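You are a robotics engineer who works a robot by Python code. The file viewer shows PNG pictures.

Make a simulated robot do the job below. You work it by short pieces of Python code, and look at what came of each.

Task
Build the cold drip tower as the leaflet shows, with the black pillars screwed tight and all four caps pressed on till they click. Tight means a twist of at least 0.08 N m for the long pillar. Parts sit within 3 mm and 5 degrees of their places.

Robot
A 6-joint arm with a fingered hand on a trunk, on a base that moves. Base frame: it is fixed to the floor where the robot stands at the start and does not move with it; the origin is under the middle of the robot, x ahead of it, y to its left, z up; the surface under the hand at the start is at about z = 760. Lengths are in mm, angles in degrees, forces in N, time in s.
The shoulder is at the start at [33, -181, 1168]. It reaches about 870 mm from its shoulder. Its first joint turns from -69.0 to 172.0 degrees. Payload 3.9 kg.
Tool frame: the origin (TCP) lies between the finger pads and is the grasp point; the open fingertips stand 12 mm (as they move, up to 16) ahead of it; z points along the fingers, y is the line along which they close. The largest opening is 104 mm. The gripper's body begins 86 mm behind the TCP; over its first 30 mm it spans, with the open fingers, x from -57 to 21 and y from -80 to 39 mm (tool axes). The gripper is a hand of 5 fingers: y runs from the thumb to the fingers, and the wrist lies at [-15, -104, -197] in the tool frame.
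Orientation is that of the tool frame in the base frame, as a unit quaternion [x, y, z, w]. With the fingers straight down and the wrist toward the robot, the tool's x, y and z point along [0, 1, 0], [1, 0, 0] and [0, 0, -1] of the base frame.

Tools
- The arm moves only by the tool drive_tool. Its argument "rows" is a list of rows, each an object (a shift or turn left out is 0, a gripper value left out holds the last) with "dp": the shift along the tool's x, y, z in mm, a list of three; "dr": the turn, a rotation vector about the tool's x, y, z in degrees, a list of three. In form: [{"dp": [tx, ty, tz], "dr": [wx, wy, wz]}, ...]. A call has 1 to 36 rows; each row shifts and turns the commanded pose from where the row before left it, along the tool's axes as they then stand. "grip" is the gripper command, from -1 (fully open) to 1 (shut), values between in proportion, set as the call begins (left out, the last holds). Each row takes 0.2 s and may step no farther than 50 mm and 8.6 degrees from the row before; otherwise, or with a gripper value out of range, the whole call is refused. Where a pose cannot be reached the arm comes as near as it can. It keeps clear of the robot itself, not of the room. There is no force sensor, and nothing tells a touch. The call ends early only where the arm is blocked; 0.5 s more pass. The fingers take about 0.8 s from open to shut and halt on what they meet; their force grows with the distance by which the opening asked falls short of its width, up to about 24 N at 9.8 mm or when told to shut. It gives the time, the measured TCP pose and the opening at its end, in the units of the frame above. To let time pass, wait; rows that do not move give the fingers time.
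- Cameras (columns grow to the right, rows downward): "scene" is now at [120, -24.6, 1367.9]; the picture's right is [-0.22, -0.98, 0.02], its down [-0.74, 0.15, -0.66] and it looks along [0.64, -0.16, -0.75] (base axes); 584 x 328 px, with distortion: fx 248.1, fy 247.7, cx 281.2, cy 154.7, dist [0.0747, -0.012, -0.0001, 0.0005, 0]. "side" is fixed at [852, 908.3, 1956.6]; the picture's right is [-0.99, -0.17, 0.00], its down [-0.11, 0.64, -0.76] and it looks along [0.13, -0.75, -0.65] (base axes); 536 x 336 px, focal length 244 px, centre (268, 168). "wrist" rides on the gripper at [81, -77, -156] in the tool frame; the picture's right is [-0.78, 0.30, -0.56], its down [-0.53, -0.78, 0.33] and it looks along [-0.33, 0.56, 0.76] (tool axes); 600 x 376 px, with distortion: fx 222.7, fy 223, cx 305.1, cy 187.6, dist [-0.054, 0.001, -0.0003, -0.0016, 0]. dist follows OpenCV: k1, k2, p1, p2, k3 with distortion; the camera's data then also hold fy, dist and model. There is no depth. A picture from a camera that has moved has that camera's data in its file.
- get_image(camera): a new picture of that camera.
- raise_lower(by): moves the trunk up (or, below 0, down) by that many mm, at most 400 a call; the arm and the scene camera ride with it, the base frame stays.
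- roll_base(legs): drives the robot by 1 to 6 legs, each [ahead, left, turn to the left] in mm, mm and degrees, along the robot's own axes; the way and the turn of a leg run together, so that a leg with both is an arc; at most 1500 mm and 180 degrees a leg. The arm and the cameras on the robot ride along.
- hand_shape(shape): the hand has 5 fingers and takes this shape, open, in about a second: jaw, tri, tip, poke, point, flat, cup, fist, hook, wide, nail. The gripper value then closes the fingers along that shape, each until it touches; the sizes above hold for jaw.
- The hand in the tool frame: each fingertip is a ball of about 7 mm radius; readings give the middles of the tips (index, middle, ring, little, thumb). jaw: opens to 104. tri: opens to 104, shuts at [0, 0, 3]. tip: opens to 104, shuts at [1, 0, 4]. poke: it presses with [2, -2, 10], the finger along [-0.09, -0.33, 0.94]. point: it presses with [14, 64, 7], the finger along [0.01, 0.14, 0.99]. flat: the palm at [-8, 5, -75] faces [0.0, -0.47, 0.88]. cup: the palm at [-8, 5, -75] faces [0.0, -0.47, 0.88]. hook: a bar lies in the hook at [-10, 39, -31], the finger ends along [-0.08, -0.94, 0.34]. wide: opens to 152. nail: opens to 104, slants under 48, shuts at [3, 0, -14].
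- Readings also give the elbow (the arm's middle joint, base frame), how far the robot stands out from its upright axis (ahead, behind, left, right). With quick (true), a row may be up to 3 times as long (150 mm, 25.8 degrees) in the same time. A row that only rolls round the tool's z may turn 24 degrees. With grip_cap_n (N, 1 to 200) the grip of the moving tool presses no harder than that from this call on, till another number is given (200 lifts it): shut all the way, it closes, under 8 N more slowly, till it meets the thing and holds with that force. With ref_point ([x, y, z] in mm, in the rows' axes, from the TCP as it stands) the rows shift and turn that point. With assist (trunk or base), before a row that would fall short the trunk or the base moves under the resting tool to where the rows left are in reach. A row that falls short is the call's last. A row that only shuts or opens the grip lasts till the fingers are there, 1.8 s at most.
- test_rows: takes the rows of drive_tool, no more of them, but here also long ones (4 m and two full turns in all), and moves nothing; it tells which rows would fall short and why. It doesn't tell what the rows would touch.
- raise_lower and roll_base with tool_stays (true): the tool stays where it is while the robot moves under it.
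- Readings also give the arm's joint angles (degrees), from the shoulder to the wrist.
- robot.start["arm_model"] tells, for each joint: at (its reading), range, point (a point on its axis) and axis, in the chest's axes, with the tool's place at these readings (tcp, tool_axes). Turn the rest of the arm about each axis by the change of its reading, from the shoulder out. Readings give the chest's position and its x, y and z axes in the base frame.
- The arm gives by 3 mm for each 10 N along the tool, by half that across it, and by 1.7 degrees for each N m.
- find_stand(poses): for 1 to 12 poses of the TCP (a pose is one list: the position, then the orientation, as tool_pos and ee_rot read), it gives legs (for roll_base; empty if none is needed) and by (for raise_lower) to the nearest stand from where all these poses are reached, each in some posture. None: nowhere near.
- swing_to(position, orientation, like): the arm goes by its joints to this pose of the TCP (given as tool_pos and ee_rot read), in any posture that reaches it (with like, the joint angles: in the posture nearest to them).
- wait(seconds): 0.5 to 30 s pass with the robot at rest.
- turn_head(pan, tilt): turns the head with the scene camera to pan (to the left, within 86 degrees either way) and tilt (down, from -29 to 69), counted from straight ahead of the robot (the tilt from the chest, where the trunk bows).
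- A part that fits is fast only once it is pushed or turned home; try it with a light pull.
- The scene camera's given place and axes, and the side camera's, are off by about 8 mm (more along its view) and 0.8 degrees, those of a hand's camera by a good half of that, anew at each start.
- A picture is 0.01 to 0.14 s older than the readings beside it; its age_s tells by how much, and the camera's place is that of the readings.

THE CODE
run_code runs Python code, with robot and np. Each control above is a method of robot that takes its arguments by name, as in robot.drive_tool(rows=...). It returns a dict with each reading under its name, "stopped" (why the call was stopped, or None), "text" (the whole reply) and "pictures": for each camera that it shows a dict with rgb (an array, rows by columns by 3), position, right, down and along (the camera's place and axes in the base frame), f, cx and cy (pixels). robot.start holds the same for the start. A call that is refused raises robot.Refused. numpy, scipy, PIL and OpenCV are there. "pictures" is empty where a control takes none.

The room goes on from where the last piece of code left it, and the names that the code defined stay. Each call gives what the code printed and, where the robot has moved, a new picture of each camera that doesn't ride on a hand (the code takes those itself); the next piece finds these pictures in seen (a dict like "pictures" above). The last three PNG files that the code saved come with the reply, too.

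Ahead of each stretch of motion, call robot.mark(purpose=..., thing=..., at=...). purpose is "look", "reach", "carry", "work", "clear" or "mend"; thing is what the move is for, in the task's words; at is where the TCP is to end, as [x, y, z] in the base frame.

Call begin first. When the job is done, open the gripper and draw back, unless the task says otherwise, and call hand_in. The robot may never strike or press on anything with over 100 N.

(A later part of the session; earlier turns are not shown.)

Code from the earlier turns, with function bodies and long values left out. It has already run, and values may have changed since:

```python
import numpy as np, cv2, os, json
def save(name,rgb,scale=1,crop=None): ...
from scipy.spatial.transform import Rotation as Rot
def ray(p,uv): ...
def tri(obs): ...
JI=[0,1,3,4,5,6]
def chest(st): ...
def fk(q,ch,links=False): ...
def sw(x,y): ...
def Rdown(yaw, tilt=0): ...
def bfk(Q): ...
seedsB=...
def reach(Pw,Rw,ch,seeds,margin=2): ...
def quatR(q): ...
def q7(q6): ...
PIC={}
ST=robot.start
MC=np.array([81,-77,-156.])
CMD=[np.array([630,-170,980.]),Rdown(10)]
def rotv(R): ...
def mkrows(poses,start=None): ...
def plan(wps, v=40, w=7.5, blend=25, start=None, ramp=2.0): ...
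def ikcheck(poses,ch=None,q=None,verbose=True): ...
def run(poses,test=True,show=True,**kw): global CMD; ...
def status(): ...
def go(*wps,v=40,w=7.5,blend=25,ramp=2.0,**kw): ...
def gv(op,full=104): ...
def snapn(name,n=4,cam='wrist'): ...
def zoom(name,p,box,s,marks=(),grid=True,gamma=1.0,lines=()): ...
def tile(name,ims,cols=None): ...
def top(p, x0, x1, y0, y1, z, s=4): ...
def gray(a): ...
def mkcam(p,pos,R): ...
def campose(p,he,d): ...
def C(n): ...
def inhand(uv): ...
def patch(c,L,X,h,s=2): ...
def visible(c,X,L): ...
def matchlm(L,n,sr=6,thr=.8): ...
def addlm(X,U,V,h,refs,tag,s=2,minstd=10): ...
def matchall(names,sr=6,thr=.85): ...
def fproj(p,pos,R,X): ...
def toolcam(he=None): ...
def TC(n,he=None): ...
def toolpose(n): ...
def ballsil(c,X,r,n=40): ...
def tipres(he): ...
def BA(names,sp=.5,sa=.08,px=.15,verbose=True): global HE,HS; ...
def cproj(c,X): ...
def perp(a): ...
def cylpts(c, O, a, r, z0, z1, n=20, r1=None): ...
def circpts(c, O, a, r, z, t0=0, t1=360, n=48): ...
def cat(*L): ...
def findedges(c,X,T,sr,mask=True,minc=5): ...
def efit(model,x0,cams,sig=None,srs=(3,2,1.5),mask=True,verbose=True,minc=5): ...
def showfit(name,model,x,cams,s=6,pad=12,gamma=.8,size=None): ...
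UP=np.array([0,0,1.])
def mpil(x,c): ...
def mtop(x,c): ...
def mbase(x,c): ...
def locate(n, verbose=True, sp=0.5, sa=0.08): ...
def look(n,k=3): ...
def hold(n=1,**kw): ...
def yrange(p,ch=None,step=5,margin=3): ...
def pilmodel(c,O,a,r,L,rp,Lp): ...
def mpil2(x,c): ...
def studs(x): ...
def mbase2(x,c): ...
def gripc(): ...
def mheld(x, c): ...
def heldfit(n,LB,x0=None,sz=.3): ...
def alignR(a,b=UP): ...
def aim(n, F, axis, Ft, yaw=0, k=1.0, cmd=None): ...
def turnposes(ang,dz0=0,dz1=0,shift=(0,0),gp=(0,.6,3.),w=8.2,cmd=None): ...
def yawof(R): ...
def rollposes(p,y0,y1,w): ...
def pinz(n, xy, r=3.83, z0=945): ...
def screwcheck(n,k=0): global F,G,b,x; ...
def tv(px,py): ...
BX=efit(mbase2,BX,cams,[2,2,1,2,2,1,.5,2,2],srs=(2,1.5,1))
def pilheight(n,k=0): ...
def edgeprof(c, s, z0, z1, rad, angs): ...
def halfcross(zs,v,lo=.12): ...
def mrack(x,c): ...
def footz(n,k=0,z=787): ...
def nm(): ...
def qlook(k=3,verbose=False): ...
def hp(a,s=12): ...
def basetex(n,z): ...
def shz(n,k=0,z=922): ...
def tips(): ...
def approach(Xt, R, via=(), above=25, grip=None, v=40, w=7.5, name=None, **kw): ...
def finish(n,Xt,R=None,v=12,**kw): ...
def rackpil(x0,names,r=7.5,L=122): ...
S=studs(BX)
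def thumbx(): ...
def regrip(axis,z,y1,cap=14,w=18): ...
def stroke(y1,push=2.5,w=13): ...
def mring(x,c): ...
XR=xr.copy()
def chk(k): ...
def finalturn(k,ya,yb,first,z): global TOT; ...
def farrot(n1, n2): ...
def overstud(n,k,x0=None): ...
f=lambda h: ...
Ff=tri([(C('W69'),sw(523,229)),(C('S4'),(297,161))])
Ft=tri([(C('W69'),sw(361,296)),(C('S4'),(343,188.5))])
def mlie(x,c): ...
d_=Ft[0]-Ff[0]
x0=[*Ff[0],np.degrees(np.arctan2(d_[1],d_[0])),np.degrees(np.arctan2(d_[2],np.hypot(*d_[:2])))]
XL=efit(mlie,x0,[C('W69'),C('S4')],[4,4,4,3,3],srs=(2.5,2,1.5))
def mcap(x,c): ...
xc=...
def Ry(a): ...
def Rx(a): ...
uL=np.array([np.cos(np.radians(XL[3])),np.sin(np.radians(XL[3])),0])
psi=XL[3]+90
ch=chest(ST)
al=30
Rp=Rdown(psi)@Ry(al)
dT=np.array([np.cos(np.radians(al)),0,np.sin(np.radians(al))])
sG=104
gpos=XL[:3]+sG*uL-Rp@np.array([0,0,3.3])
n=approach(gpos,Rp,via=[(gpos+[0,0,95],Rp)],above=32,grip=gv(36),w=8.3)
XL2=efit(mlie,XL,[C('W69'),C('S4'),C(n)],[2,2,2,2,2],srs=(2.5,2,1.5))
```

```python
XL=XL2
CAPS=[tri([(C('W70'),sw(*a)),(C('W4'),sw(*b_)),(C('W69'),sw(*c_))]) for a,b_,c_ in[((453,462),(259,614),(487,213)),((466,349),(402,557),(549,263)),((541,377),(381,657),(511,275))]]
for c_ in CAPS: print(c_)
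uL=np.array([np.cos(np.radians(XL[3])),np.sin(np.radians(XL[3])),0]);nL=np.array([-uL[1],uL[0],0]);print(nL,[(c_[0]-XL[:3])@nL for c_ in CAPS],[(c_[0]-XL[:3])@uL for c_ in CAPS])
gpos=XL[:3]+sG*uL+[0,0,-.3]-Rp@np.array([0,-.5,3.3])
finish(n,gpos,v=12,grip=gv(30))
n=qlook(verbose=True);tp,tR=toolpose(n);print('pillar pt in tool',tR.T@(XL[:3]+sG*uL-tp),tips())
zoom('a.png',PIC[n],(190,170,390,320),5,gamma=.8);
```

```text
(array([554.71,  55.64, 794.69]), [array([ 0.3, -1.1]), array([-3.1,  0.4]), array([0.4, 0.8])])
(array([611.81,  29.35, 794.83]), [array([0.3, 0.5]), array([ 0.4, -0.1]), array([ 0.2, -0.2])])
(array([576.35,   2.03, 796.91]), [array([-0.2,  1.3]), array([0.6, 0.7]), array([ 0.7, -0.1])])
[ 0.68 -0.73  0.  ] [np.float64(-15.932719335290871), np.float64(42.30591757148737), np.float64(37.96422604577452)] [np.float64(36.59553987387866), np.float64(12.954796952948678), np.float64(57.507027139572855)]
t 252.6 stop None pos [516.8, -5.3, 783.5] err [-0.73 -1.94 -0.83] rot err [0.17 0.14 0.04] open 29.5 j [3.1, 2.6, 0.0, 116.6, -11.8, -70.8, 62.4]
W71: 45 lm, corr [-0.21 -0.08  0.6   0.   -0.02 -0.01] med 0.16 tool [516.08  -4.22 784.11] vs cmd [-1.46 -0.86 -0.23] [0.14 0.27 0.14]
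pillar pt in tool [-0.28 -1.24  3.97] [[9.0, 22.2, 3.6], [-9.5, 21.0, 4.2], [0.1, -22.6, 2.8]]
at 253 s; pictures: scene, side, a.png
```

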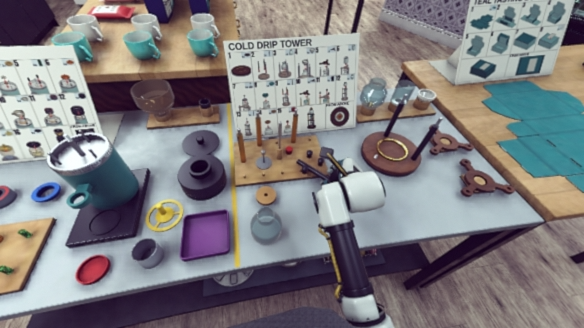

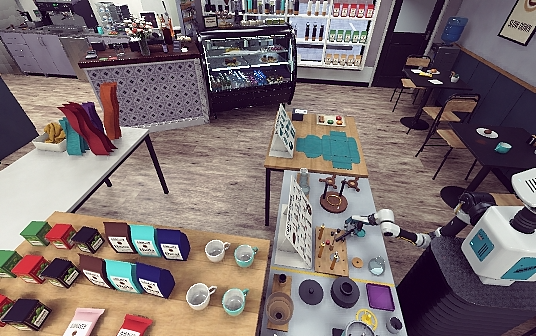

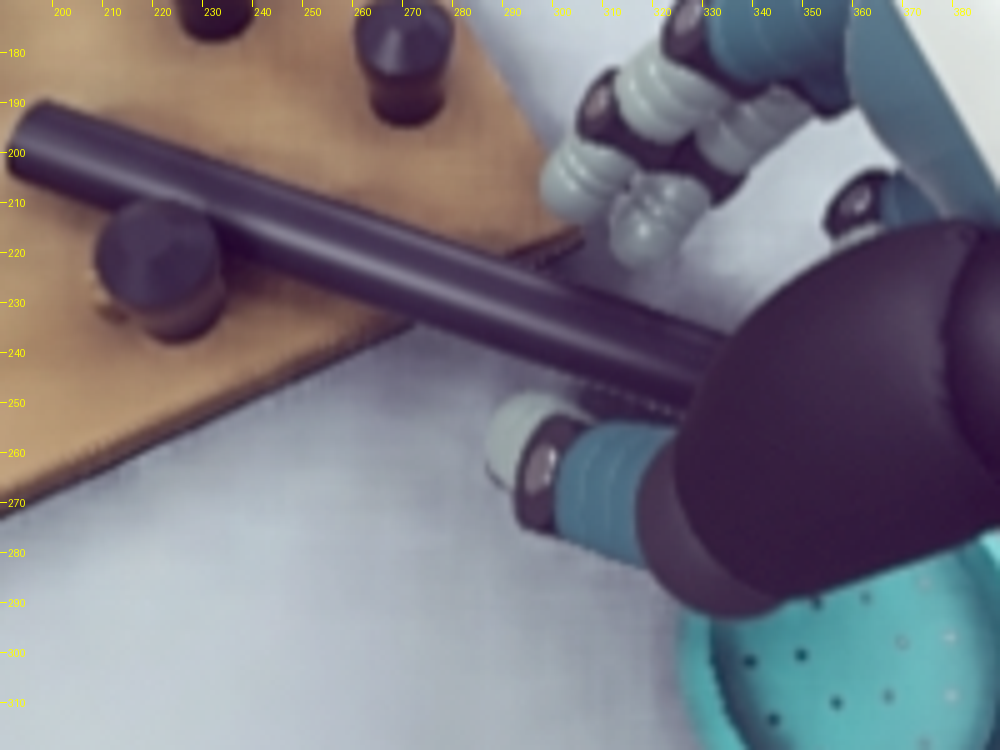

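```python
hold(1,grip=1,grip_cap_n=10);print(tips())
assert ST['opening']>8
p0=CMD[0].copy()
go((p0+nL*4+[0,0,4],Rp),(p0+nL*6+[0,0,45],Rp),v=14,blend=2);print(tips())
n=qlook(verbose=True)
def mheld2(x,c):
    # tool frame: axis point near the grip (x0,x1 across), direction tilts (x2,x3 deg), distance to the foot x4
    a,u,v=dT,np.array([0,1.,0]),np.cross(dT,[0,1.,0]);G=np.array([0,0,3.3])+x[0]*u+x[1]*v
    d=a+np.radians(x[2])*u+np.radians(x[3])*v;d/=np.linalg.norm(d);F=G+x[4]*d
    return cat(cylpts(c,F,-d,x[5],3,x[4]-16,30),cylpts(c,F,-d,x[5],x[4]+12,x[4]+20,4),circpts(c,F,-d,x[5]-.2,0,-80,80,12))
def held2(n,x0,sig=(.7,.7,4,4,1,.1)):
    x=efit(mheld2,x0,[TC(n)],sig,srs=(4,3,2,1.5),mask=False)
    a,u,v=dT,np.array([0,1.,0]),np.cross(dT,[0,1.,0]);G=np.array([0,0,3.3])+x[0]*u+x[1]*v
    d=a+np.radians(x[2])*u+np.radians(x[3])*v;d/=np.linalg.norm(d);F=G+x[4]*d
    tp,tR=toolpose(n);print('foot',tp+tR@F,'grip',tp+tR@G,'dir',-tR@d);return x,tp+tR@F,tp+tR@G
xh,F,G=held2(n,[0,0,0,0,sG,7.5])
showfit('a.png',mheld2,xh,[TC(n)],6,20)
```

```text
t 253.9 stop None pos [516.8, -5.3, 783.8] err [-0.73 -1.94 -0.53] rot err [0.17 0.14 0.04] open 8.3 j [3.1, 2.6, 0.0, 116.6, -11.8, -70.8, 62.4]
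[[8.6, 10.3, 3.7], [-8.5, 10.8, 4.9], [-0.5, -15.1, 2.5]]
t 255.3 stop None pos [521.7, -10.0, 830.3] err [ 0.06 -2.27  0.97] rot err [0.17 0.14 0.04] open 6.5 j [7.4, 4.2, 0.0, 121.5, -10.0, -79.9, 61.2]
[[8.4, 9.2, 4.1], [-7.5, 10.8, 5.6], [0.9, -16.1, 3.2]]
W72: 81 lm, corr [-0.94 -1.12  0.45  0.1  -0.01  0.1 ] med 0.13 tool [520.9   -8.68 830.33] vs cmd [-0.74 -0.95  1.  ] [0.11 0.31 0.1 ]
fit [  1.86  -0.69  -1.83  -0.97 104.95   7.3 ] sd [0.28 0.64 0.41 1.02 0.9  0.06] n [53] med 0.4
foot [597.46  65.41 829.67] grip [523.36  -8.9  828.16] dir [-0.71 -0.71 -0.01]
at 255 s; pictures: scene, side, a.png
```

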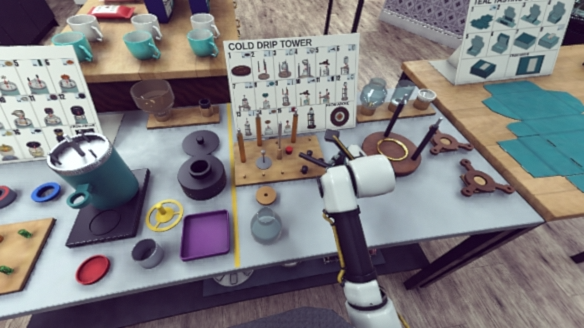

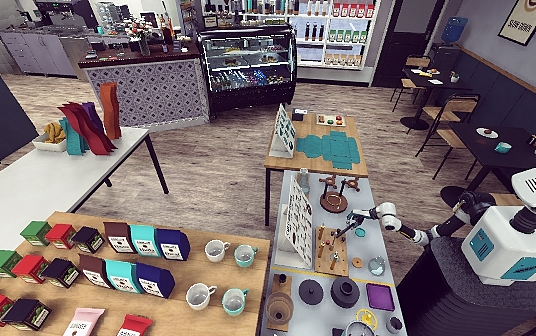

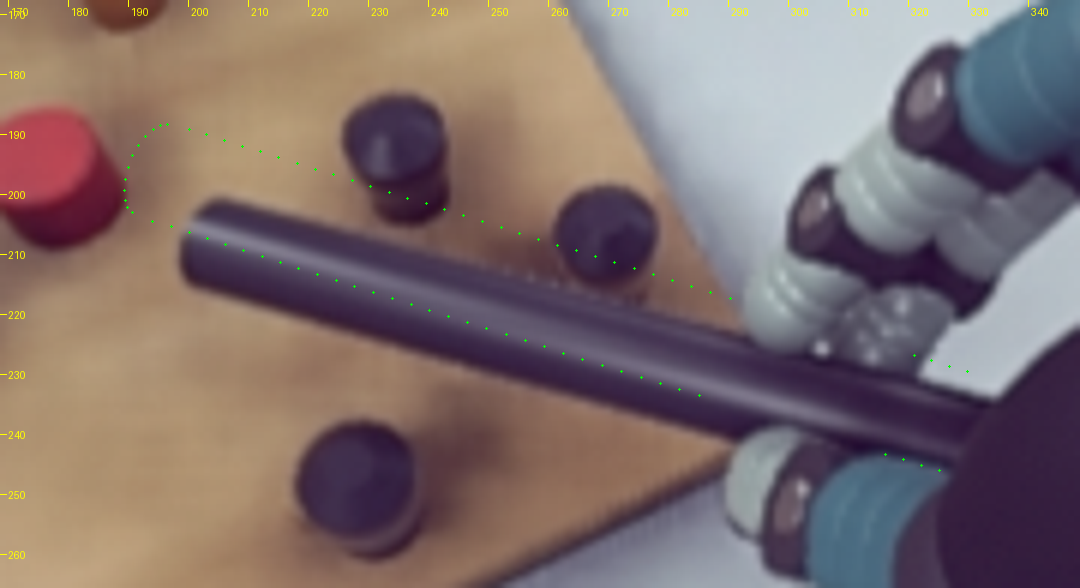

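```python
def init2(n,uv,y=-3,L=None):
    L=L or sG;c=TC(n);d=ray(c,uv);o=c['position'];G=np.array([0,y,3.3]);b_=d@(o-G);cc=(o-G)@(o-G)-L*L;disc=b_*b_-cc
    sol=[o+d*(-b_+sg*np.sqrt(max(disc,0))) for sg in(1,-1)];F=max(sol,key=lambda f:(f-G)@dT);dd=(F-G)/((F-G)@dT)
    return [y,0,np.degrees(dd[1]),np.degrees(dd@np.cross(dT,[0,1.,0])),L,7.5]
x0=init2(n,(202,208));print(x0)
xh,F,G=held2(n,x0,sig=(1,1,5,5,1,.05))
showfit('a.png',mheld2,xh,[TC(n)],6,20)
s=snapn('S5',5,'scene');locate('S5');zoom('b.png',C('S5'),(280,130,370,190),8,lines=[cproj(C('S5'),cylpts(C('S5'),F,G-F,7.5,0,100)[0])]);
```

```text
[-3, 0, np.float64(0.2267531711209963), np.float64(9.603098502011777), 104, 7.5]
fit [ -2.6   -0.78   0.56  10.89 103.45   7.56] sd [0.35 0.84 0.31 0.72 0.82 0.04] n [78] med 0.09
foot [594.88  63.31 808.68] grip [520.3   -5.65 828.27] dir [-0.72 -0.67  0.19]
S5: 160 lm, corr [-0.01  0.1  -0.08 -0.    0.01 -0.  ] med 0.10
at 255 s; pictures: a.png, b.png
```

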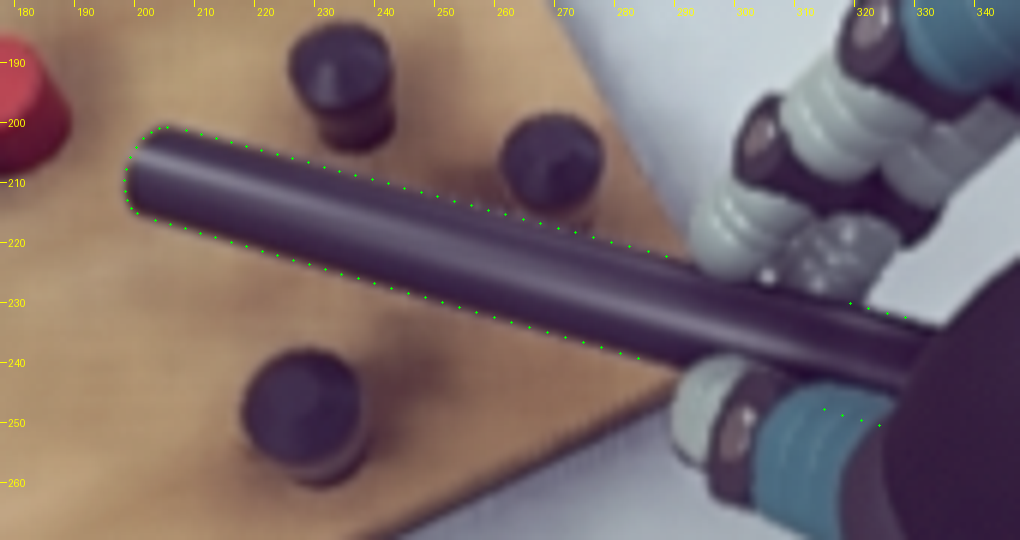

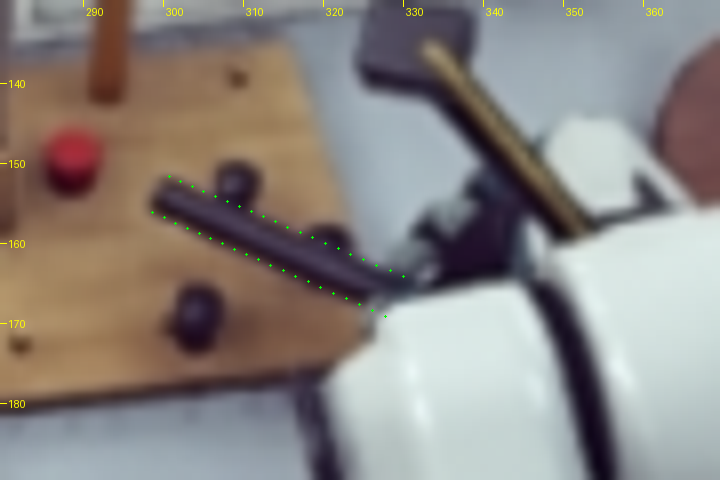

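```python
tp,tR=toolpose(n);Ft=tR.T@(F-tp);Gt=tR.T@(G-tp)
R1=Rdown(35)@Ry(40-90);pe=np.array([S[1][0],S[1][1],0])+[0,0,812]-R1@Ft
def slerp(Ra,Rb,s): return Ra@Rot.from_rotvec(Rot.from_matrix(Ra.T@Rb).as_rotvec()*s).as_matrix()
wp=[(CMD[0]+[0,-15,60],slerp(Rp,R1,.15)),(np.array([540,-90,935.]),slerp(Rp,R1,.65)),(pe+[0,0,22],R1),(pe,R1)]
ps=plan(wp,v=25,w=6.5,blend=12);wv,mm=ikcheck(ps);print(len(ps),[np.round(p+R@Ft).astype(int).tolist() for p,R in ps])
assert wv<.5
robot.mark(purpose='carry',thing='black pillar',at=pe.tolist())
run(ps);print(tips());assert ST['opening']>3
n=qlook(verbose=True);xh,F,G=held2(n,xh,sig=(1,1,5,5,.7,.05))
showfit('a.png',mheld2,xh,[TC(n)],6,30)
s=snapn('S6',5,'scene');locate('S6');zoom('b.png',C('S6'),(350,90,440,180),8,lines=[cproj(C('S6'),cylpts(C('S6'),F,G-F,7.5,0,100)[0])]);
```

```text
ik worst 0.0 margin 18.3 end [ 12.  35. 117.  10. -67. -32.]
20 [[594, 63, 814], [590, 60, 827], [584, 56, 843], [580, 50, 849], [577, 42, 847], [573, 33, 845], [570, 23, 843], [566, 12, 842], [563, 1, 841], [561, -12, 841], [558, -25, 841], [556, -40, 841], [556, -58, 839], [558, -78, 837], [561, -98, 835], [563, -119, 834], [567, -141, 833], [571, -162, 834], [573, -170, 822], [573, -170, 812]]
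t 259.8 stop None pos [571.4, -168.1, 917.5] err [-0.77 -1.19  0.08] rot err [0.02 0.15 0.18] open 7.0 j [11.8, 35.3, 0.0, 118.2, 10.3, -67.8, -32.2]
[[7.8, 10.5, 3.9], [-10.1, 9.6, 3.7], [0.9, -16.1, 3.2]]
W73: 82 lm, corr [ 0.31 -0.72  0.18  0.01 -0.1  -0.05] med 0.10 tool [ 570.68 -168.89  917.68] vs cmd [-1.49 -1.98  0.26] [-0.13  0.03  0.25]
fit [ -3.69  -2.37   5.52  12.33 103.55   7.67] sd [0.36 0.85 0.26 0.59 0.65 0.04] n [76] med 0.2
foot [ 577.88 -168.96  812.95] grip [ 567.78 -171.18  915.98] dir [-0.1  -0.02  1.  ]
S6: 163 lm, corr [-0.04  0.05 -0.09  0.01  0.    0.  ] med 0.09
at 260 s; pictures: scene, side, a.png, b.png
```

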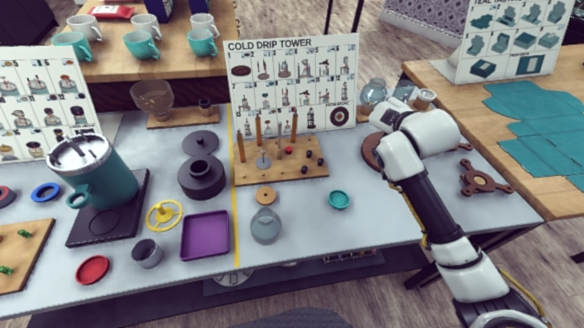

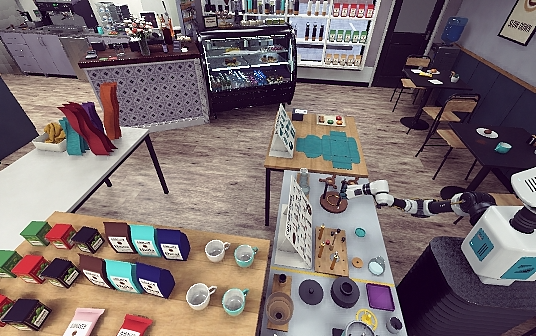

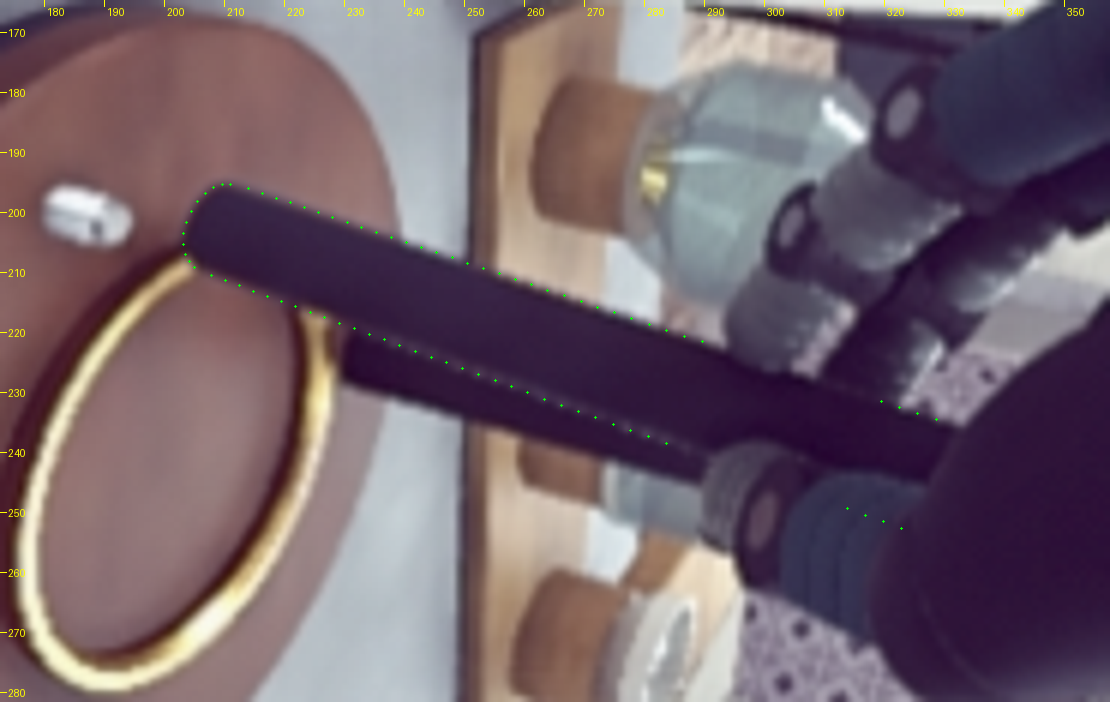

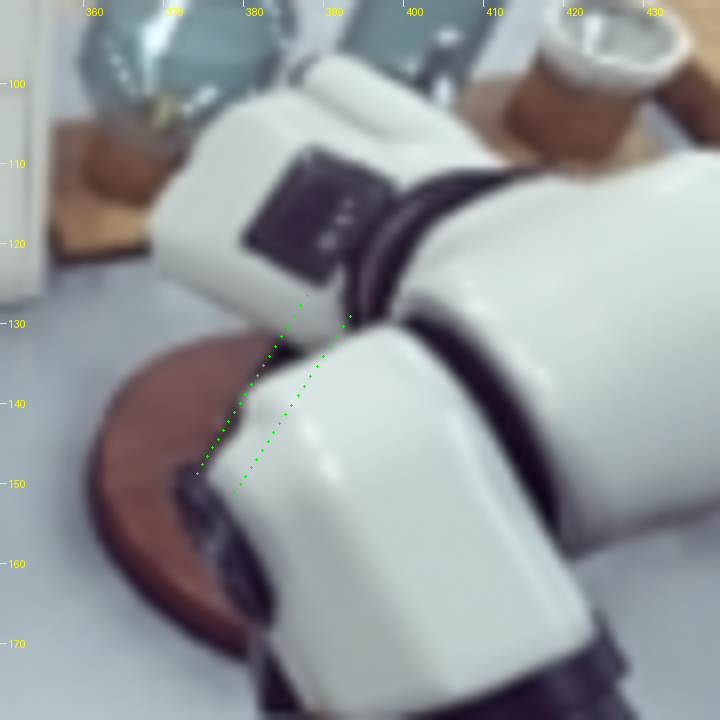

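```python
def segdist(a,b,c,d):
    t=np.linspace(0,1,40)[:,None];A=a+(b-a)*t;v=d-c;s=np.clip((A-c)@v/(v@v),0,1)[:,None];return np.linalg.norm(A-(c+s*v),axis=1).min()
def armsegs(q,ch):
    p,R,L=fk(q,ch,True);_,_,A,Pp=bfk(np.array(q)[JI][None]);a5=ch[1]@A[0,3]
    w5=L[3]+a5*((L[4]-L[3])@a5)
    return [(L[1],L[2],50),(L[2],L[3],45),(L[3],w5,42),(w5,L[4],45),(L[4],p+R@np.array([-15,-45,-120]),42),(p+R@np.array([-15,-45,-120]),p+R@np.array([-15,25,-65]),40),(p+R@np.array([81,-77,-165]),p+R@np.array([81,-77,-166]),28),(p+R@np.array([81,-77,-165]),p+R@np.array([20,-104,-197]),10)]
def clearview(q,X,ch=None,eye=None):
    ch=ch or chest(ST);eye=C('S6')['position'] if eye is None else eye
    return min(segdist(np.array(X,float),np.array(X,float)+(eye-X)*.75,a,b_)-r for a,b_,r in armsegs(q,ch))
for ps_ in range(-45,121,15):
    R=Rdown(ps_)@Ry(42-90)@Rx(0);Q=reach(np.array([[572,-170,905.]]),R,chest(ST),seedsB)[0]
    if np.isnan(Q[0]): continue
    print(ps_,Q.round(),[round(clearview(q7(Q),np.array([572.6,-170.4,z]))) for z in(800,840,880)],'cam',(np.array([572,-170,905.])+R@MC).round())
print(clearview(np.array(ST['joint angles']),np.array([572.6,-170.4,812])))
```

```text
-45 [ 48.   6.  62. -54. -99.  17.] [42, 56, 47] cam [638.   5. 949.]
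-30 [ 40.   6.  76. -50. -92.   4.] [45, 58, 43] cam [590.  16. 949.]
-15 [ 33.   8.  89. -42. -85.  -8.] [35, 43, 25] cam [542.  14. 949.]
0 [ 27.  12. 100. -29. -81. -19.] [12, 12, -1] cam [495.   0. 949.]
15 [ 21.  19. 109. -13. -77. -27.] [-22, -19, -33] cam [454. -26. 949.]
30 [ 14.  31. 115.   6. -70. -30.] [-26, -35, -23] cam [420. -61. 949.]
45 [  6.  48. 117.  25. -56. -32.] [20, 15, -3] cam [ 397. -104.  949.]
60 [ -3.  65. 115.  47. -37. -41.] [46, 22, -4] cam [ 386. -152.  949.]
75 [ -5.  78. 110.  86. -28. -74.] [43, 19, -8] cam [ 388. -200.  949.]
90 [   8.   71.   99.  109.  -49. -106.] [42, 18, -8] cam [ 402. -247.  949.]
105 [  23.   62.   85.  110.  -74. -122.] [46, 22, -3] cam [ 428. -288.  949.]
120 [  38.   53.   69.  104.  -99. -134.] [52, 29, 6] cam [ 463. -322.  949.]
-18.117765125308406
at 260 s; pictures: none, as the robot has not moved
```

```python
ps=plan([aim(n,F,G-F,[S[1][0],S[1][1],806],yaw=45)],v=20,w=5);wv,mm=ikcheck(ps);assert wv<.5
run(ps);print(tips());assert ST['opening']>3
NS=[6]
def slook(k=6):
    NS[0]+=1;n=f'S{NS[0]}';snapn(n,k,'scene');locate(n,False);return n
def mworld(x,c):
    F=x[:3];a=np.array([np.radians(x[3]),np.radians(x[4]),1.]);L=88 if c['cam']=='wrist' else 55;r=x[5] if c['cam']=='wrist' else x[6]
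    return cat(cylpts(c,F,a,r,3,L,30),circpts(c,F,a,r-.2,0,-80,80,14))
def stereo(F0,lean=(0,0)):
    n=qlook(4);sn=slook()
    x=efit(mworld,[*F0,*lean,7.5,7.5],[C(n),C(sn)],[4,4,4,4,4,.1,.3],srs=(4,3,2,1.5),mask=False)
    showfit('a.png',mworld,x,[C(n),C(sn)],7,20)
    r=efit(mring,XR,[C(n)],[4,4,.01,.01,.01,.01],srs=(3,2,1.5,1),verbose=False)[:2]-XR[:2]
    r2=efit(mring,XR,[C(sn)],[4,4,.01,.01,.01,.01],srs=(1.5,1),verbose=False)[:2]-XR[:2]
    print('foot-stud',x[:3]-S[1],'lean',x[3:5],'ring',r,r2);return n,sn,x
n,sn,xw=stereo([S[1][0],S[1][1],806])
xh,F,G=held2(n,xh,sig=(1,1,5,5,.7,.05))
```

```text
ik worst 0.04 margin 25.7 end [  3.  72. 109.  84. -41. -81.]
t 262.5 stop None pos [573.6, -166.1, 911.1] err [-1.04 -1.47  0.45] rot err [-0.06 -0.16  0.38] open 6.9 j [2.5, 72.7, 0.0, 110.4, 83.9, -40.5, -79.9]
[[8.4, 8.7, 3.7], [-10.1, 9.8, 4.4], [0.4, -13.9, 3.1]]
fit [ 576.73 -172.64  804.59    0.21    2.1     7.61    6.98] sd [0.27 0.08 0.23 0.48 0.12 0.04 0.1 ] n [74, 74] med 0.08
foot-stud [  4.09  -2.23 804.59] lean [0.21 2.1 ] ring [ 0.65 -0.05] [ 0.43 -1.38]
fit [ -3.15  -2.03   3.76  13.77 104.08   7.6 ] sd [0.35 0.83 0.24 0.56 0.64 0.03] n [77] med 0.06
foot [ 575.79 -172.81  805.6 ] grip [ 573.72 -169.49  909.6 ] dir [-0.02  0.03  1.  ]
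at 263 s; pictures: scene, side, a.png
```

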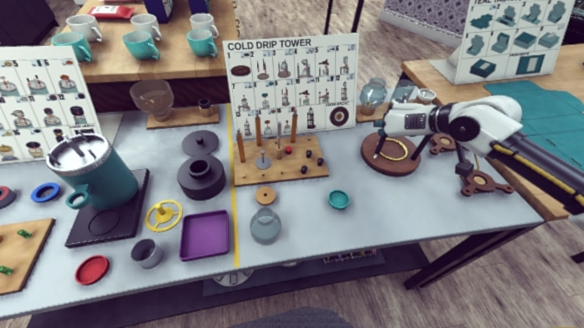

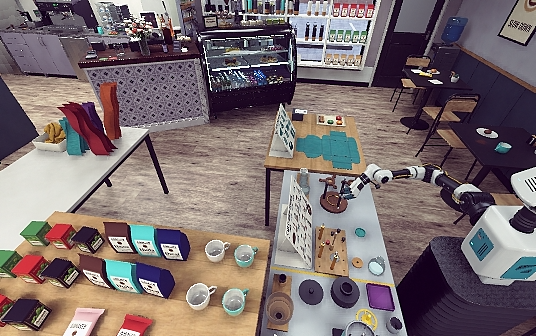

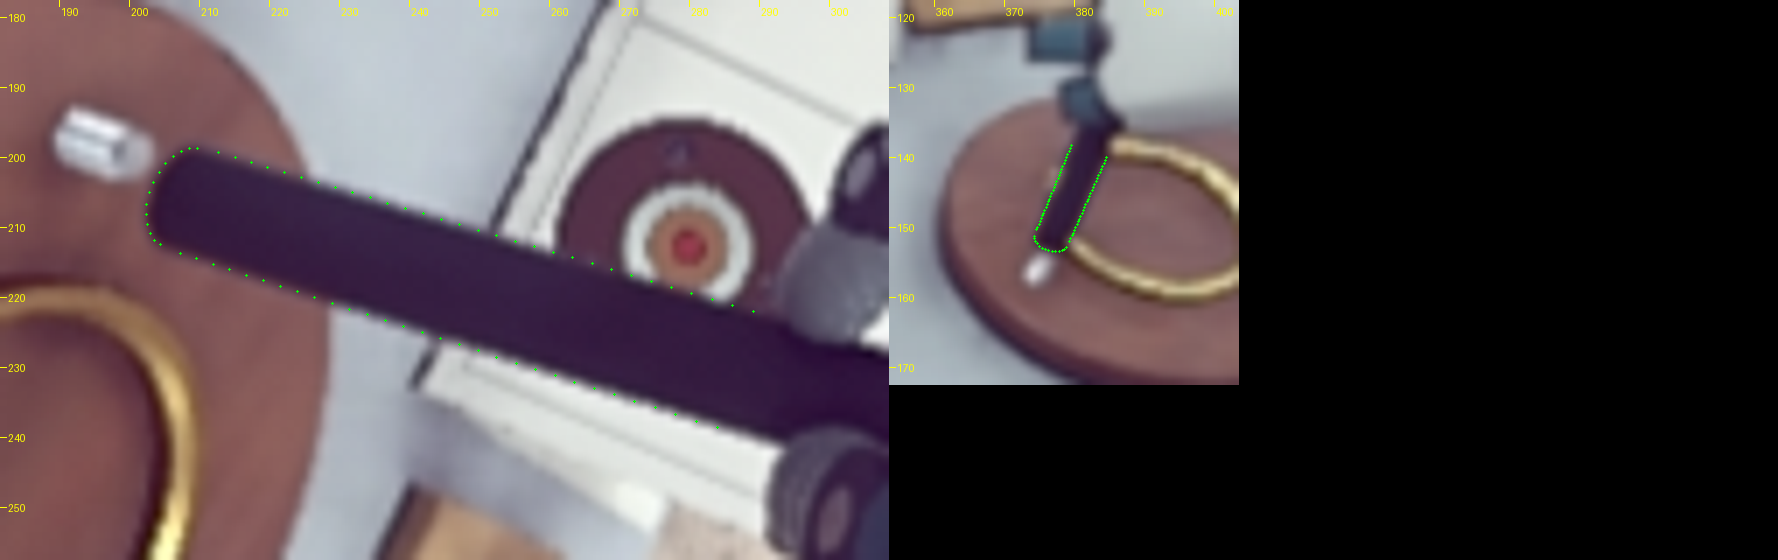

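```python
def blobc(c,X,rad=5):
    u=cproj(c,X)[0];g=np.asarray(c['rgb']).astype(float)[...,2];yy,xx=np.mgrid[:g.shape[0],:g.shape[1]];d=np.hypot(xx-u[0],yy-u[1]);m=d<rad
    bg=np.median(g[(d>rad)&(d<rad+2)]);w=np.clip(g-bg-8,0,90)*m;return np.array([(w*xx).sum(),(w*yy).sum()])/w.sum(),u
for n_ in('S2','S4','S5',sn):
    a_,u_=blobc(C(n_),[*S[1][:2],790],3.5);print(n_,a_-u_)
def mstud(x,c): O=[x[0],x[1],0];return cat(cylpts(c,O,UP,x[2],x[3]+1,x[4]-2,8),circpts(c,O,UP,x[2],x[3],-70,70,8),circpts(c,O,UP,x[2]-.4,x[4],110,250,8))
xs=efit(mstud,[*S[1][:2],3.6,784.5,796],[C(n_) for n_ in(n,'W73','W69','W47')],[2,2,.3,1,1],srs=(1.5,1));print(xs[:2]-S[1][:2])
showfit('b.png',mstud,xs,[C(n_) for n_ in(n,'W73',sn)],16,6)
```

```text
S2 [-0.34 -0.07]
S4 [-0.36 -0.01]
S5 [-0.09  1.84]
S7 [-0.33 -0.05]
fit [ 572.71 -170.4     3.84  785.31  796.3 ] sd [0.09 0.05 0.05 0.16 0.14] n [32, 32, 32, 32] med 0.15
[0.07 0.01]
at 263 s; pictures: b.png
```

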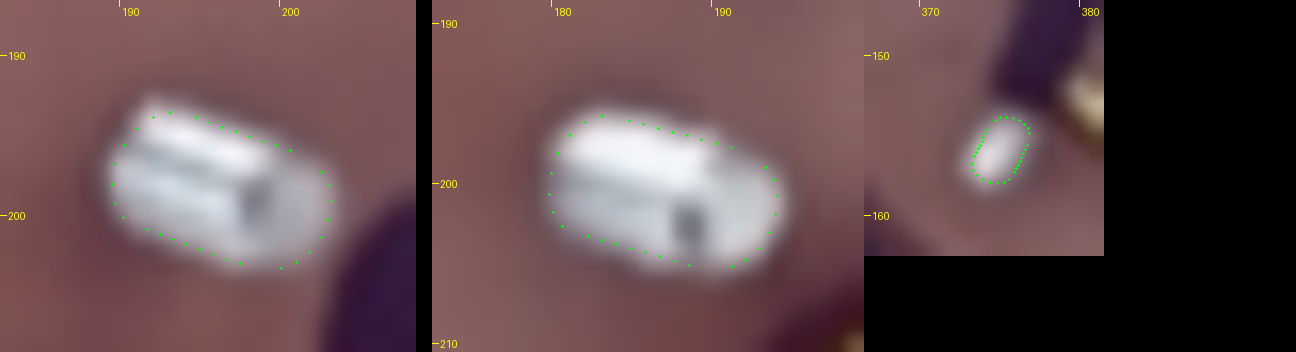

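```python
Fs=xw[:3].copy();ax=np.array([(G[0]-Fs[0])/104,np.radians(xw[4]),1])
go(aim(n,Fs,ax,[*S[1][:2],799.5]),v=8)
n,sn,xw=stereo([*S[1][:2],799.5]);xh,F,G=held2(n,xh,sig=(1,1,5,5,.7,.05));print(tips())
```

```text
t 263.3 stop None pos [573.3, -166.6, 905.3] err [-0.33 -0.3  -0.46] rot err [-0.15 -0.09  0.36] open 6.9 j [4.2, 71.5, 0.0, 108.5, 86.9, -43.1, -81.6]
fit [ 573.32 -171.13  799.11    1.56    0.3     7.61    6.99] sd [0.26 0.08 0.24 0.46 0.12 0.04 0.1 ] n [74, 74] med 0.08
foot-stud [  0.68  -0.72 799.11] lean [1.56 0.3 ] ring [ 0.83 -0.16] [ 0.36 -1.48]
fit [ -3.13  -2.05   3.71  13.98 104.4    7.57] sd [0.35 0.83 0.24 0.56 0.64 0.03] n [77] med 0.06
foot [ 572.41 -171.33  799.96] grip [ 573.15 -171.29  904.36] dir [0.01 0.   1.  ]
[[8.4, 8.7, 3.7], [-10.1, 9.8, 4.4], [0.4, -13.9, 3.1]]
at 263 s; pictures: scene, side, a.png
```

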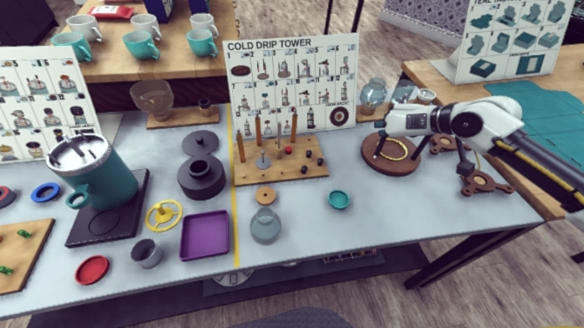

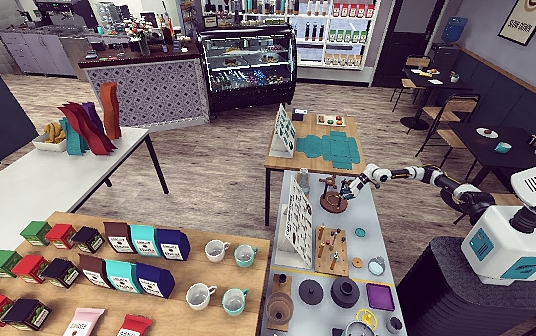

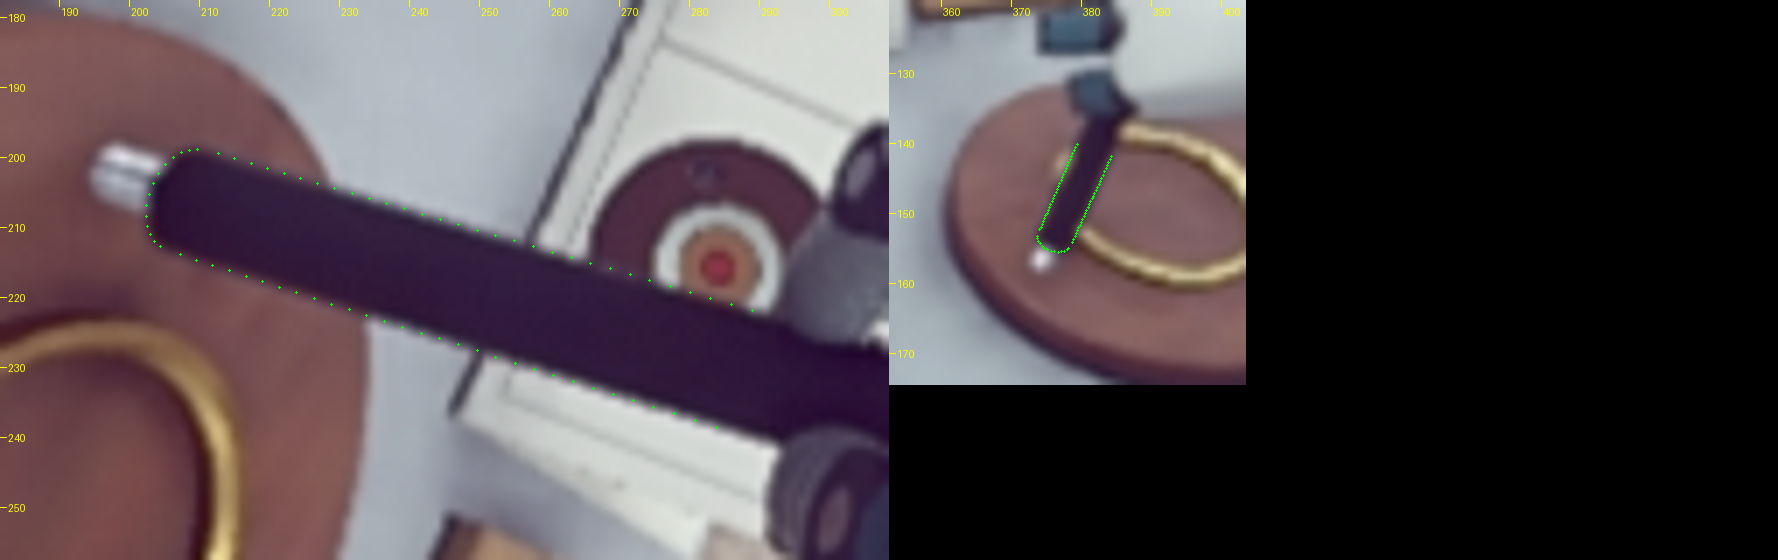

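```python
go((CMD[0]+[-.4,.75,-2],CMD[1]),(CMD[0]+[-.4,.75,-6.5],CMD[1]),v=3,ramp=0,blend=0)
n,sn,xw=stereo([*S[1][:2],793]);xh,F,G=held2(n,xh,sig=(1,1,5,5,.7,.05));print(tips(),toolpose(n)[0]-CMD[0])
```

```text
t 264.3 stop None pos [572.1, -166.5, 899.8] err [-1.13 -0.95  0.54] rot err [-0.11 -0.1   0.26] open 6.9 j [3.6, 70.9, 0.0, 108.4, 86.3, -42.8, -81.9]
fit [ 572.35 -170.68  793.33    1.34    0.45    7.61    7.  ] sd [0.27 0.08 0.24 0.46 0.12 0.04 0.1 ] n [74, 74] med 0.07
foot-stud [ -0.29  -0.27 793.33] lean [1.34 0.45] ring [0.74 0.41] [ 0.01 -1.27]
fit [ -3.19  -2.05   3.69  14.29 104.45   7.57] sd [0.35 0.83 0.24 0.56 0.64 0.03] n [77] med 0.07
foot [ 572.16 -170.69  793.49] grip [ 572.18 -170.47  897.94] dir [0. 0. 1.]
[[8.4, 8.7, 3.7], [-8.8, 8.8, 3.7], [-0.3, -15.1, 2.1]] [-0.88 -1.6   0.27]
at 264 s; pictures: scene, side, a.png
```

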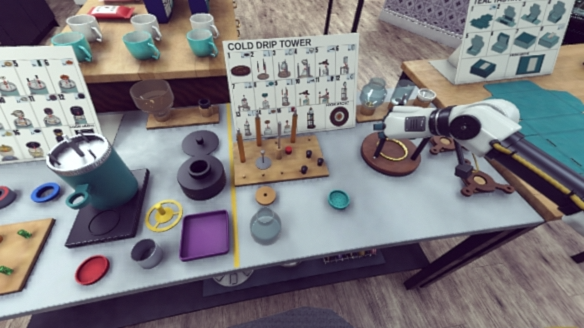

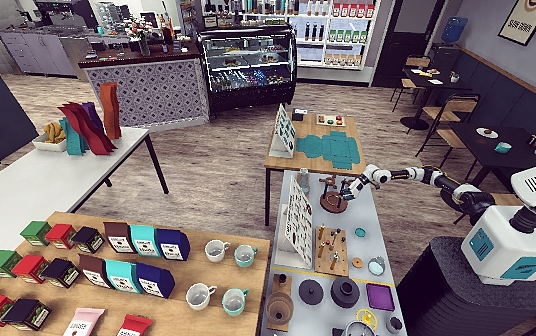

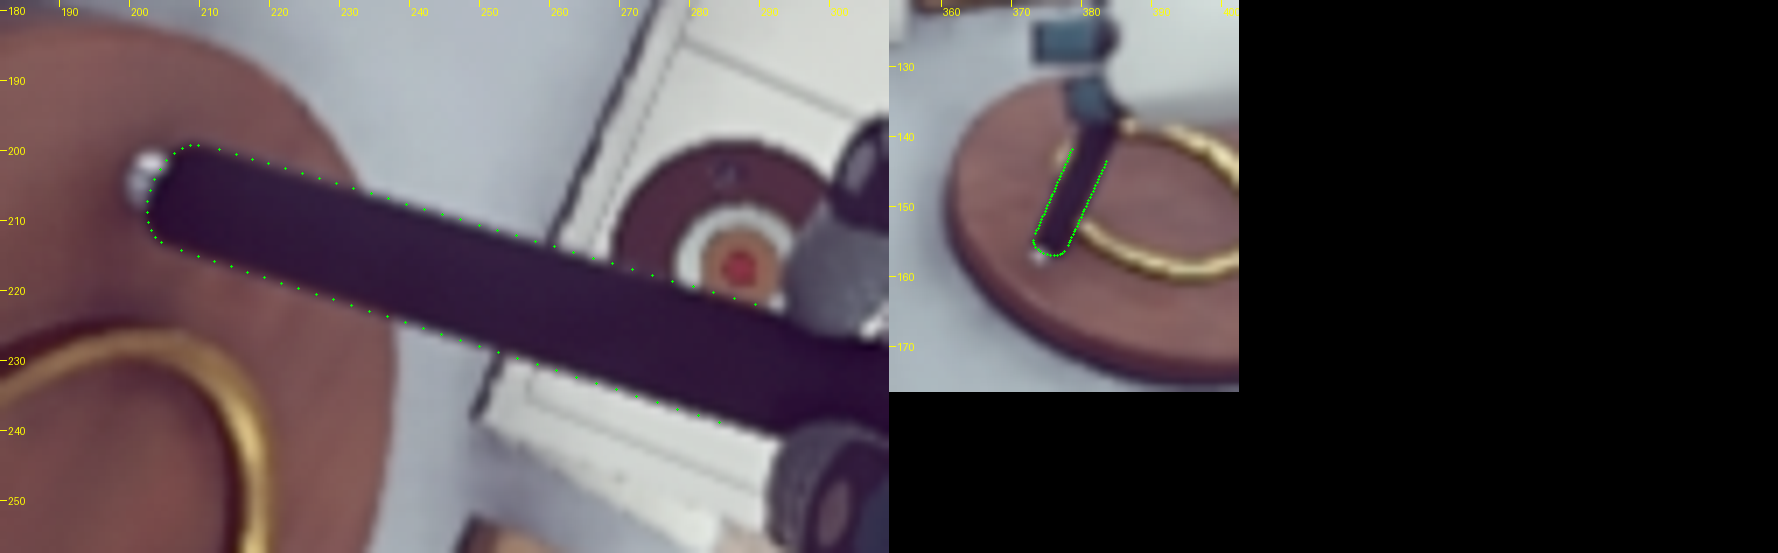

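```python
tp,tR=toolpose(n);Gt=tR.T@(G-tp)
robot.mark(purpose='work',thing='black pillar',at=(CMD[0]-[0,0,6]).tolist())
p1=(CMD[0]+[.3,.2,-6.0],CMD[1]);ps=[((CMD[0]+p1[0])/2,CMD[1]),p1]
cg=p1[0]+p1[1]@Gt;print(cg,S[1])
ps+=turnposes(-105,dz0=0,dz1=-.5,shift=(S[1][:2]+[.6,0]-cg[:2])*.5,gp=Gt,w=6.5,cmd=p1);wv,mm=ikcheck(ps);assert wv<.5
run(ps);print(tips());TOT=105
n,sn,xw=stereo([*S[1][:2],789]);xh,F,G=held2(n,xh,sig=(1,1,5,5,.7,.05));print(toolpose(n)[0]-CMD[0])
```

```text
[ 573.34 -168.66  891.66] [ 572.64 -170.41    0.  ]
ik worst 0.04 margin 24.2 end [ 39.   7.  79. -44. -91.  -1.]
t 268.6 stop None pos [576.6, -168.4, 893.7] err [0.17 2.17 0.94] rot err [-0.1  -0.1   0.29] open 10.2 j [39.2, 7.2, 0.0, 79.3, -44.1, -91.2, -1.3]
[[7.3, 10.3, 2.9], [-8.8, 7.4, 2.9], [-0.3, -15.1, 2.1]]
fit [ 573.03 -169.47  788.75   -0.52   -0.21    7.77    6.88] sd [0.08 0.26 0.24 0.09 0.46 0.04 0.1 ] n [73, 74] med 0.09
foot-stud [  0.39   0.94 788.75] lean [-0.52 -0.21] ring [0.05 0.59] [ 0.29 -0.89]
fit [ -3.3   -3.19   4.58  15.89 104.42   7.64] sd [0.38 0.86 0.25 0.56 0.65 0.04] n [77] med 0.16
foot [ 572.97 -168.73  789.29] grip [ 572.64 -165.63  893.67] dir [-0.    0.03  1.  ]
[-1.01  2.87  2.22]
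at 269 s; pictures: scene, side, a.png
```

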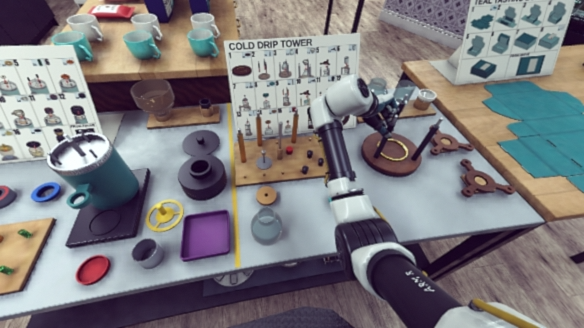

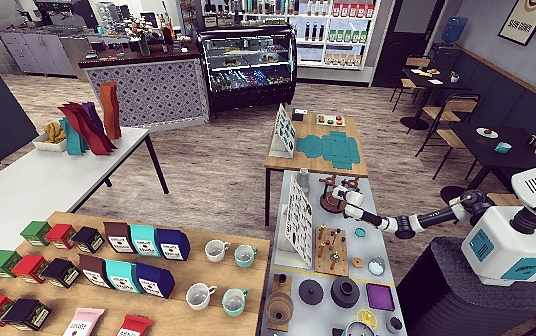

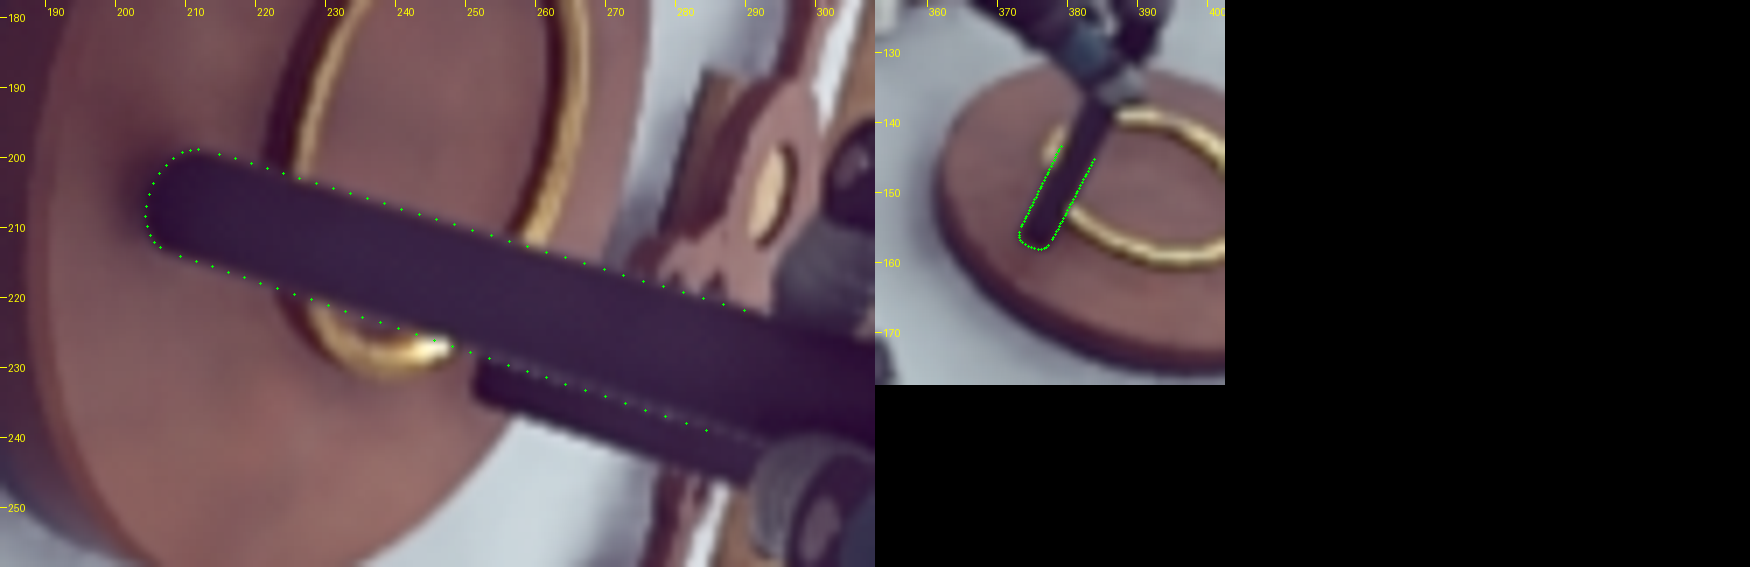

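```python
k=1;AXc=S[k][:2]+[.8,-.3]
M=Rdown(0).T@CMD[1];e=Rot.from_matrix(M).as_euler('ZYX',degrees=True);print(e)   # tool z is down, so yaw = -e[0]
e1=np.array([-70,0,0.]);pA=CMD[0].copy();pB=np.r_[AXc,909.2]
N=17;prof=np.minimum(1,np.minimum(np.arange(1,N+1),np.arange(N,0,-1))/2.);ss=np.cumsum(prof)/prof.sum()
ps=[(pA,CMD[1])]+[(pA+(pB-pA)*min(1,2.2*s_),Rdown(0)@Rot.from_euler('ZYX',e+(e1-e)*s_,degrees=True).as_matrix()) for s_ in ss]
print(max(np.linalg.norm(r['dr']) for r in mkrows(ps)));wv,mm=ikcheck(ps);assert wv<.5
robot.mark(purpose='work',thing='black pillar',at=pB.tolist())
run(ps,grip=gv(36));n,r=chk(k)
zoom('a.png',PIC[n],(220,170,360,300),5,gamma=.8);
```

```text
[ 21.15 -45.69   5.01]
6.567219655227013
ik worst 0.04 margin 7.8 end [  50.   42.   71.   71. -107.  -64.]
t 273.6 stop None pos [573.2, -170.5, 908.5] err [-0.24  0.21 -0.7 ] rot err [ 0.25  0.07 -0.04] open 35.8 j [49.3, 41.8, 0.0, 72.2, 71.7, -107.3, -62.8]
W78 tot 105 yaw 70 foot 780.31 sh 923.51 ring [-3.55  1.29] err [-0.48 -1.28 -0.71] [ 0.13 -0.05 -0.05] tips [8.6, -8.6, 0.2]
at 274 s; pictures: scene, side, a.png
```

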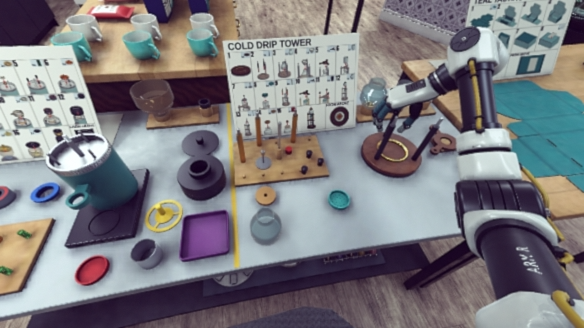

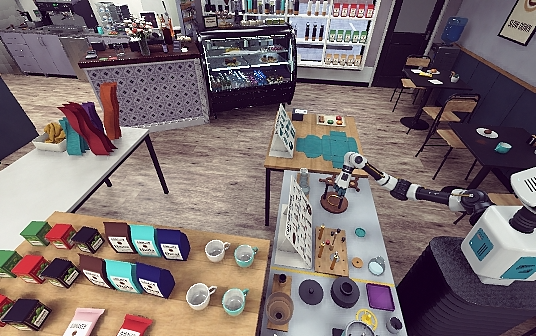

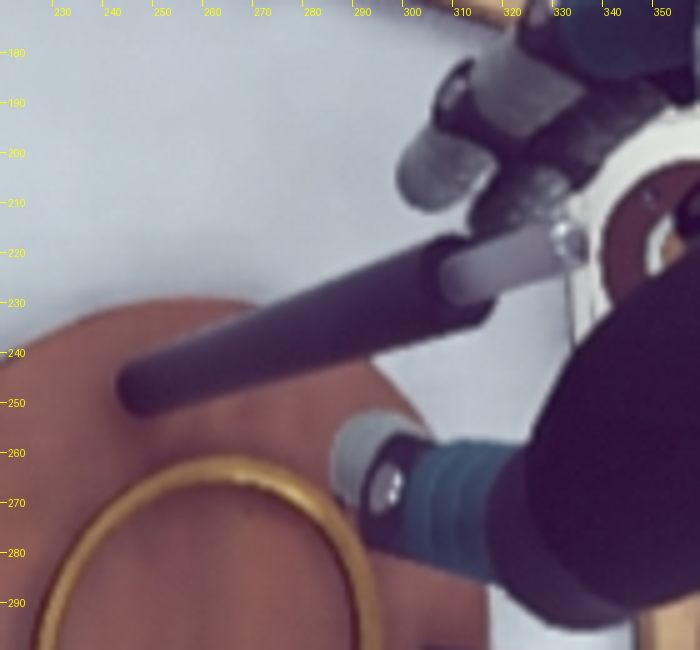

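```python
sn=slook();locate(n)
def mtower(x,c):
    # x: centre, angle
    O=[x[0],x[1],0];L=[circpts(c,O,UP,XR[2],XR[3],0,360,50),circpts(c,O,UP,XR[4],XR[5],0,360,50)] if c['cam']=='wrist' else []
    for j in range(3):
        a=np.radians(x[2]+120*j);L.append(cylpts(c,[x[0]+BX[5]*np.cos(a),x[1]+BX[5]*np.sin(a),0],UP,7.5 if c['cam']=='wrist' else 7,792,875,15))
    return cat(*L)
TW=efit(mtower,[592.5,-230.6,BX[4]],[C(n),C(sn)],[5,5,5],srs=(5,4,3,2,1.5));print(TW-BX[[0,1,4]])
showfit('a.png',mtower,TW,[C(n),C(sn)],size=700,pad=25)
tile('b.png',[zoom(None,PIC[k_],(350,100,450,185),7) for k_ in('S7',sn)])
```

```text
W78: 87 lm, corr [ 0.73 -0.02 -0.61 -0.09 -0.03 -0.07] med 0.06 tool [ 572.96 -171.99  908.49] vs cmd [-0.48 -1.28 -0.71] [ 0.13 -0.05 -0.05]
fit [ 592.39 -230.79   -7.14] sd [0.06 0.04 0.08] n [119, 79] med 0.15
[-3.58  1.09  2.08]
at 274 s; pictures: a.png, b.png
```

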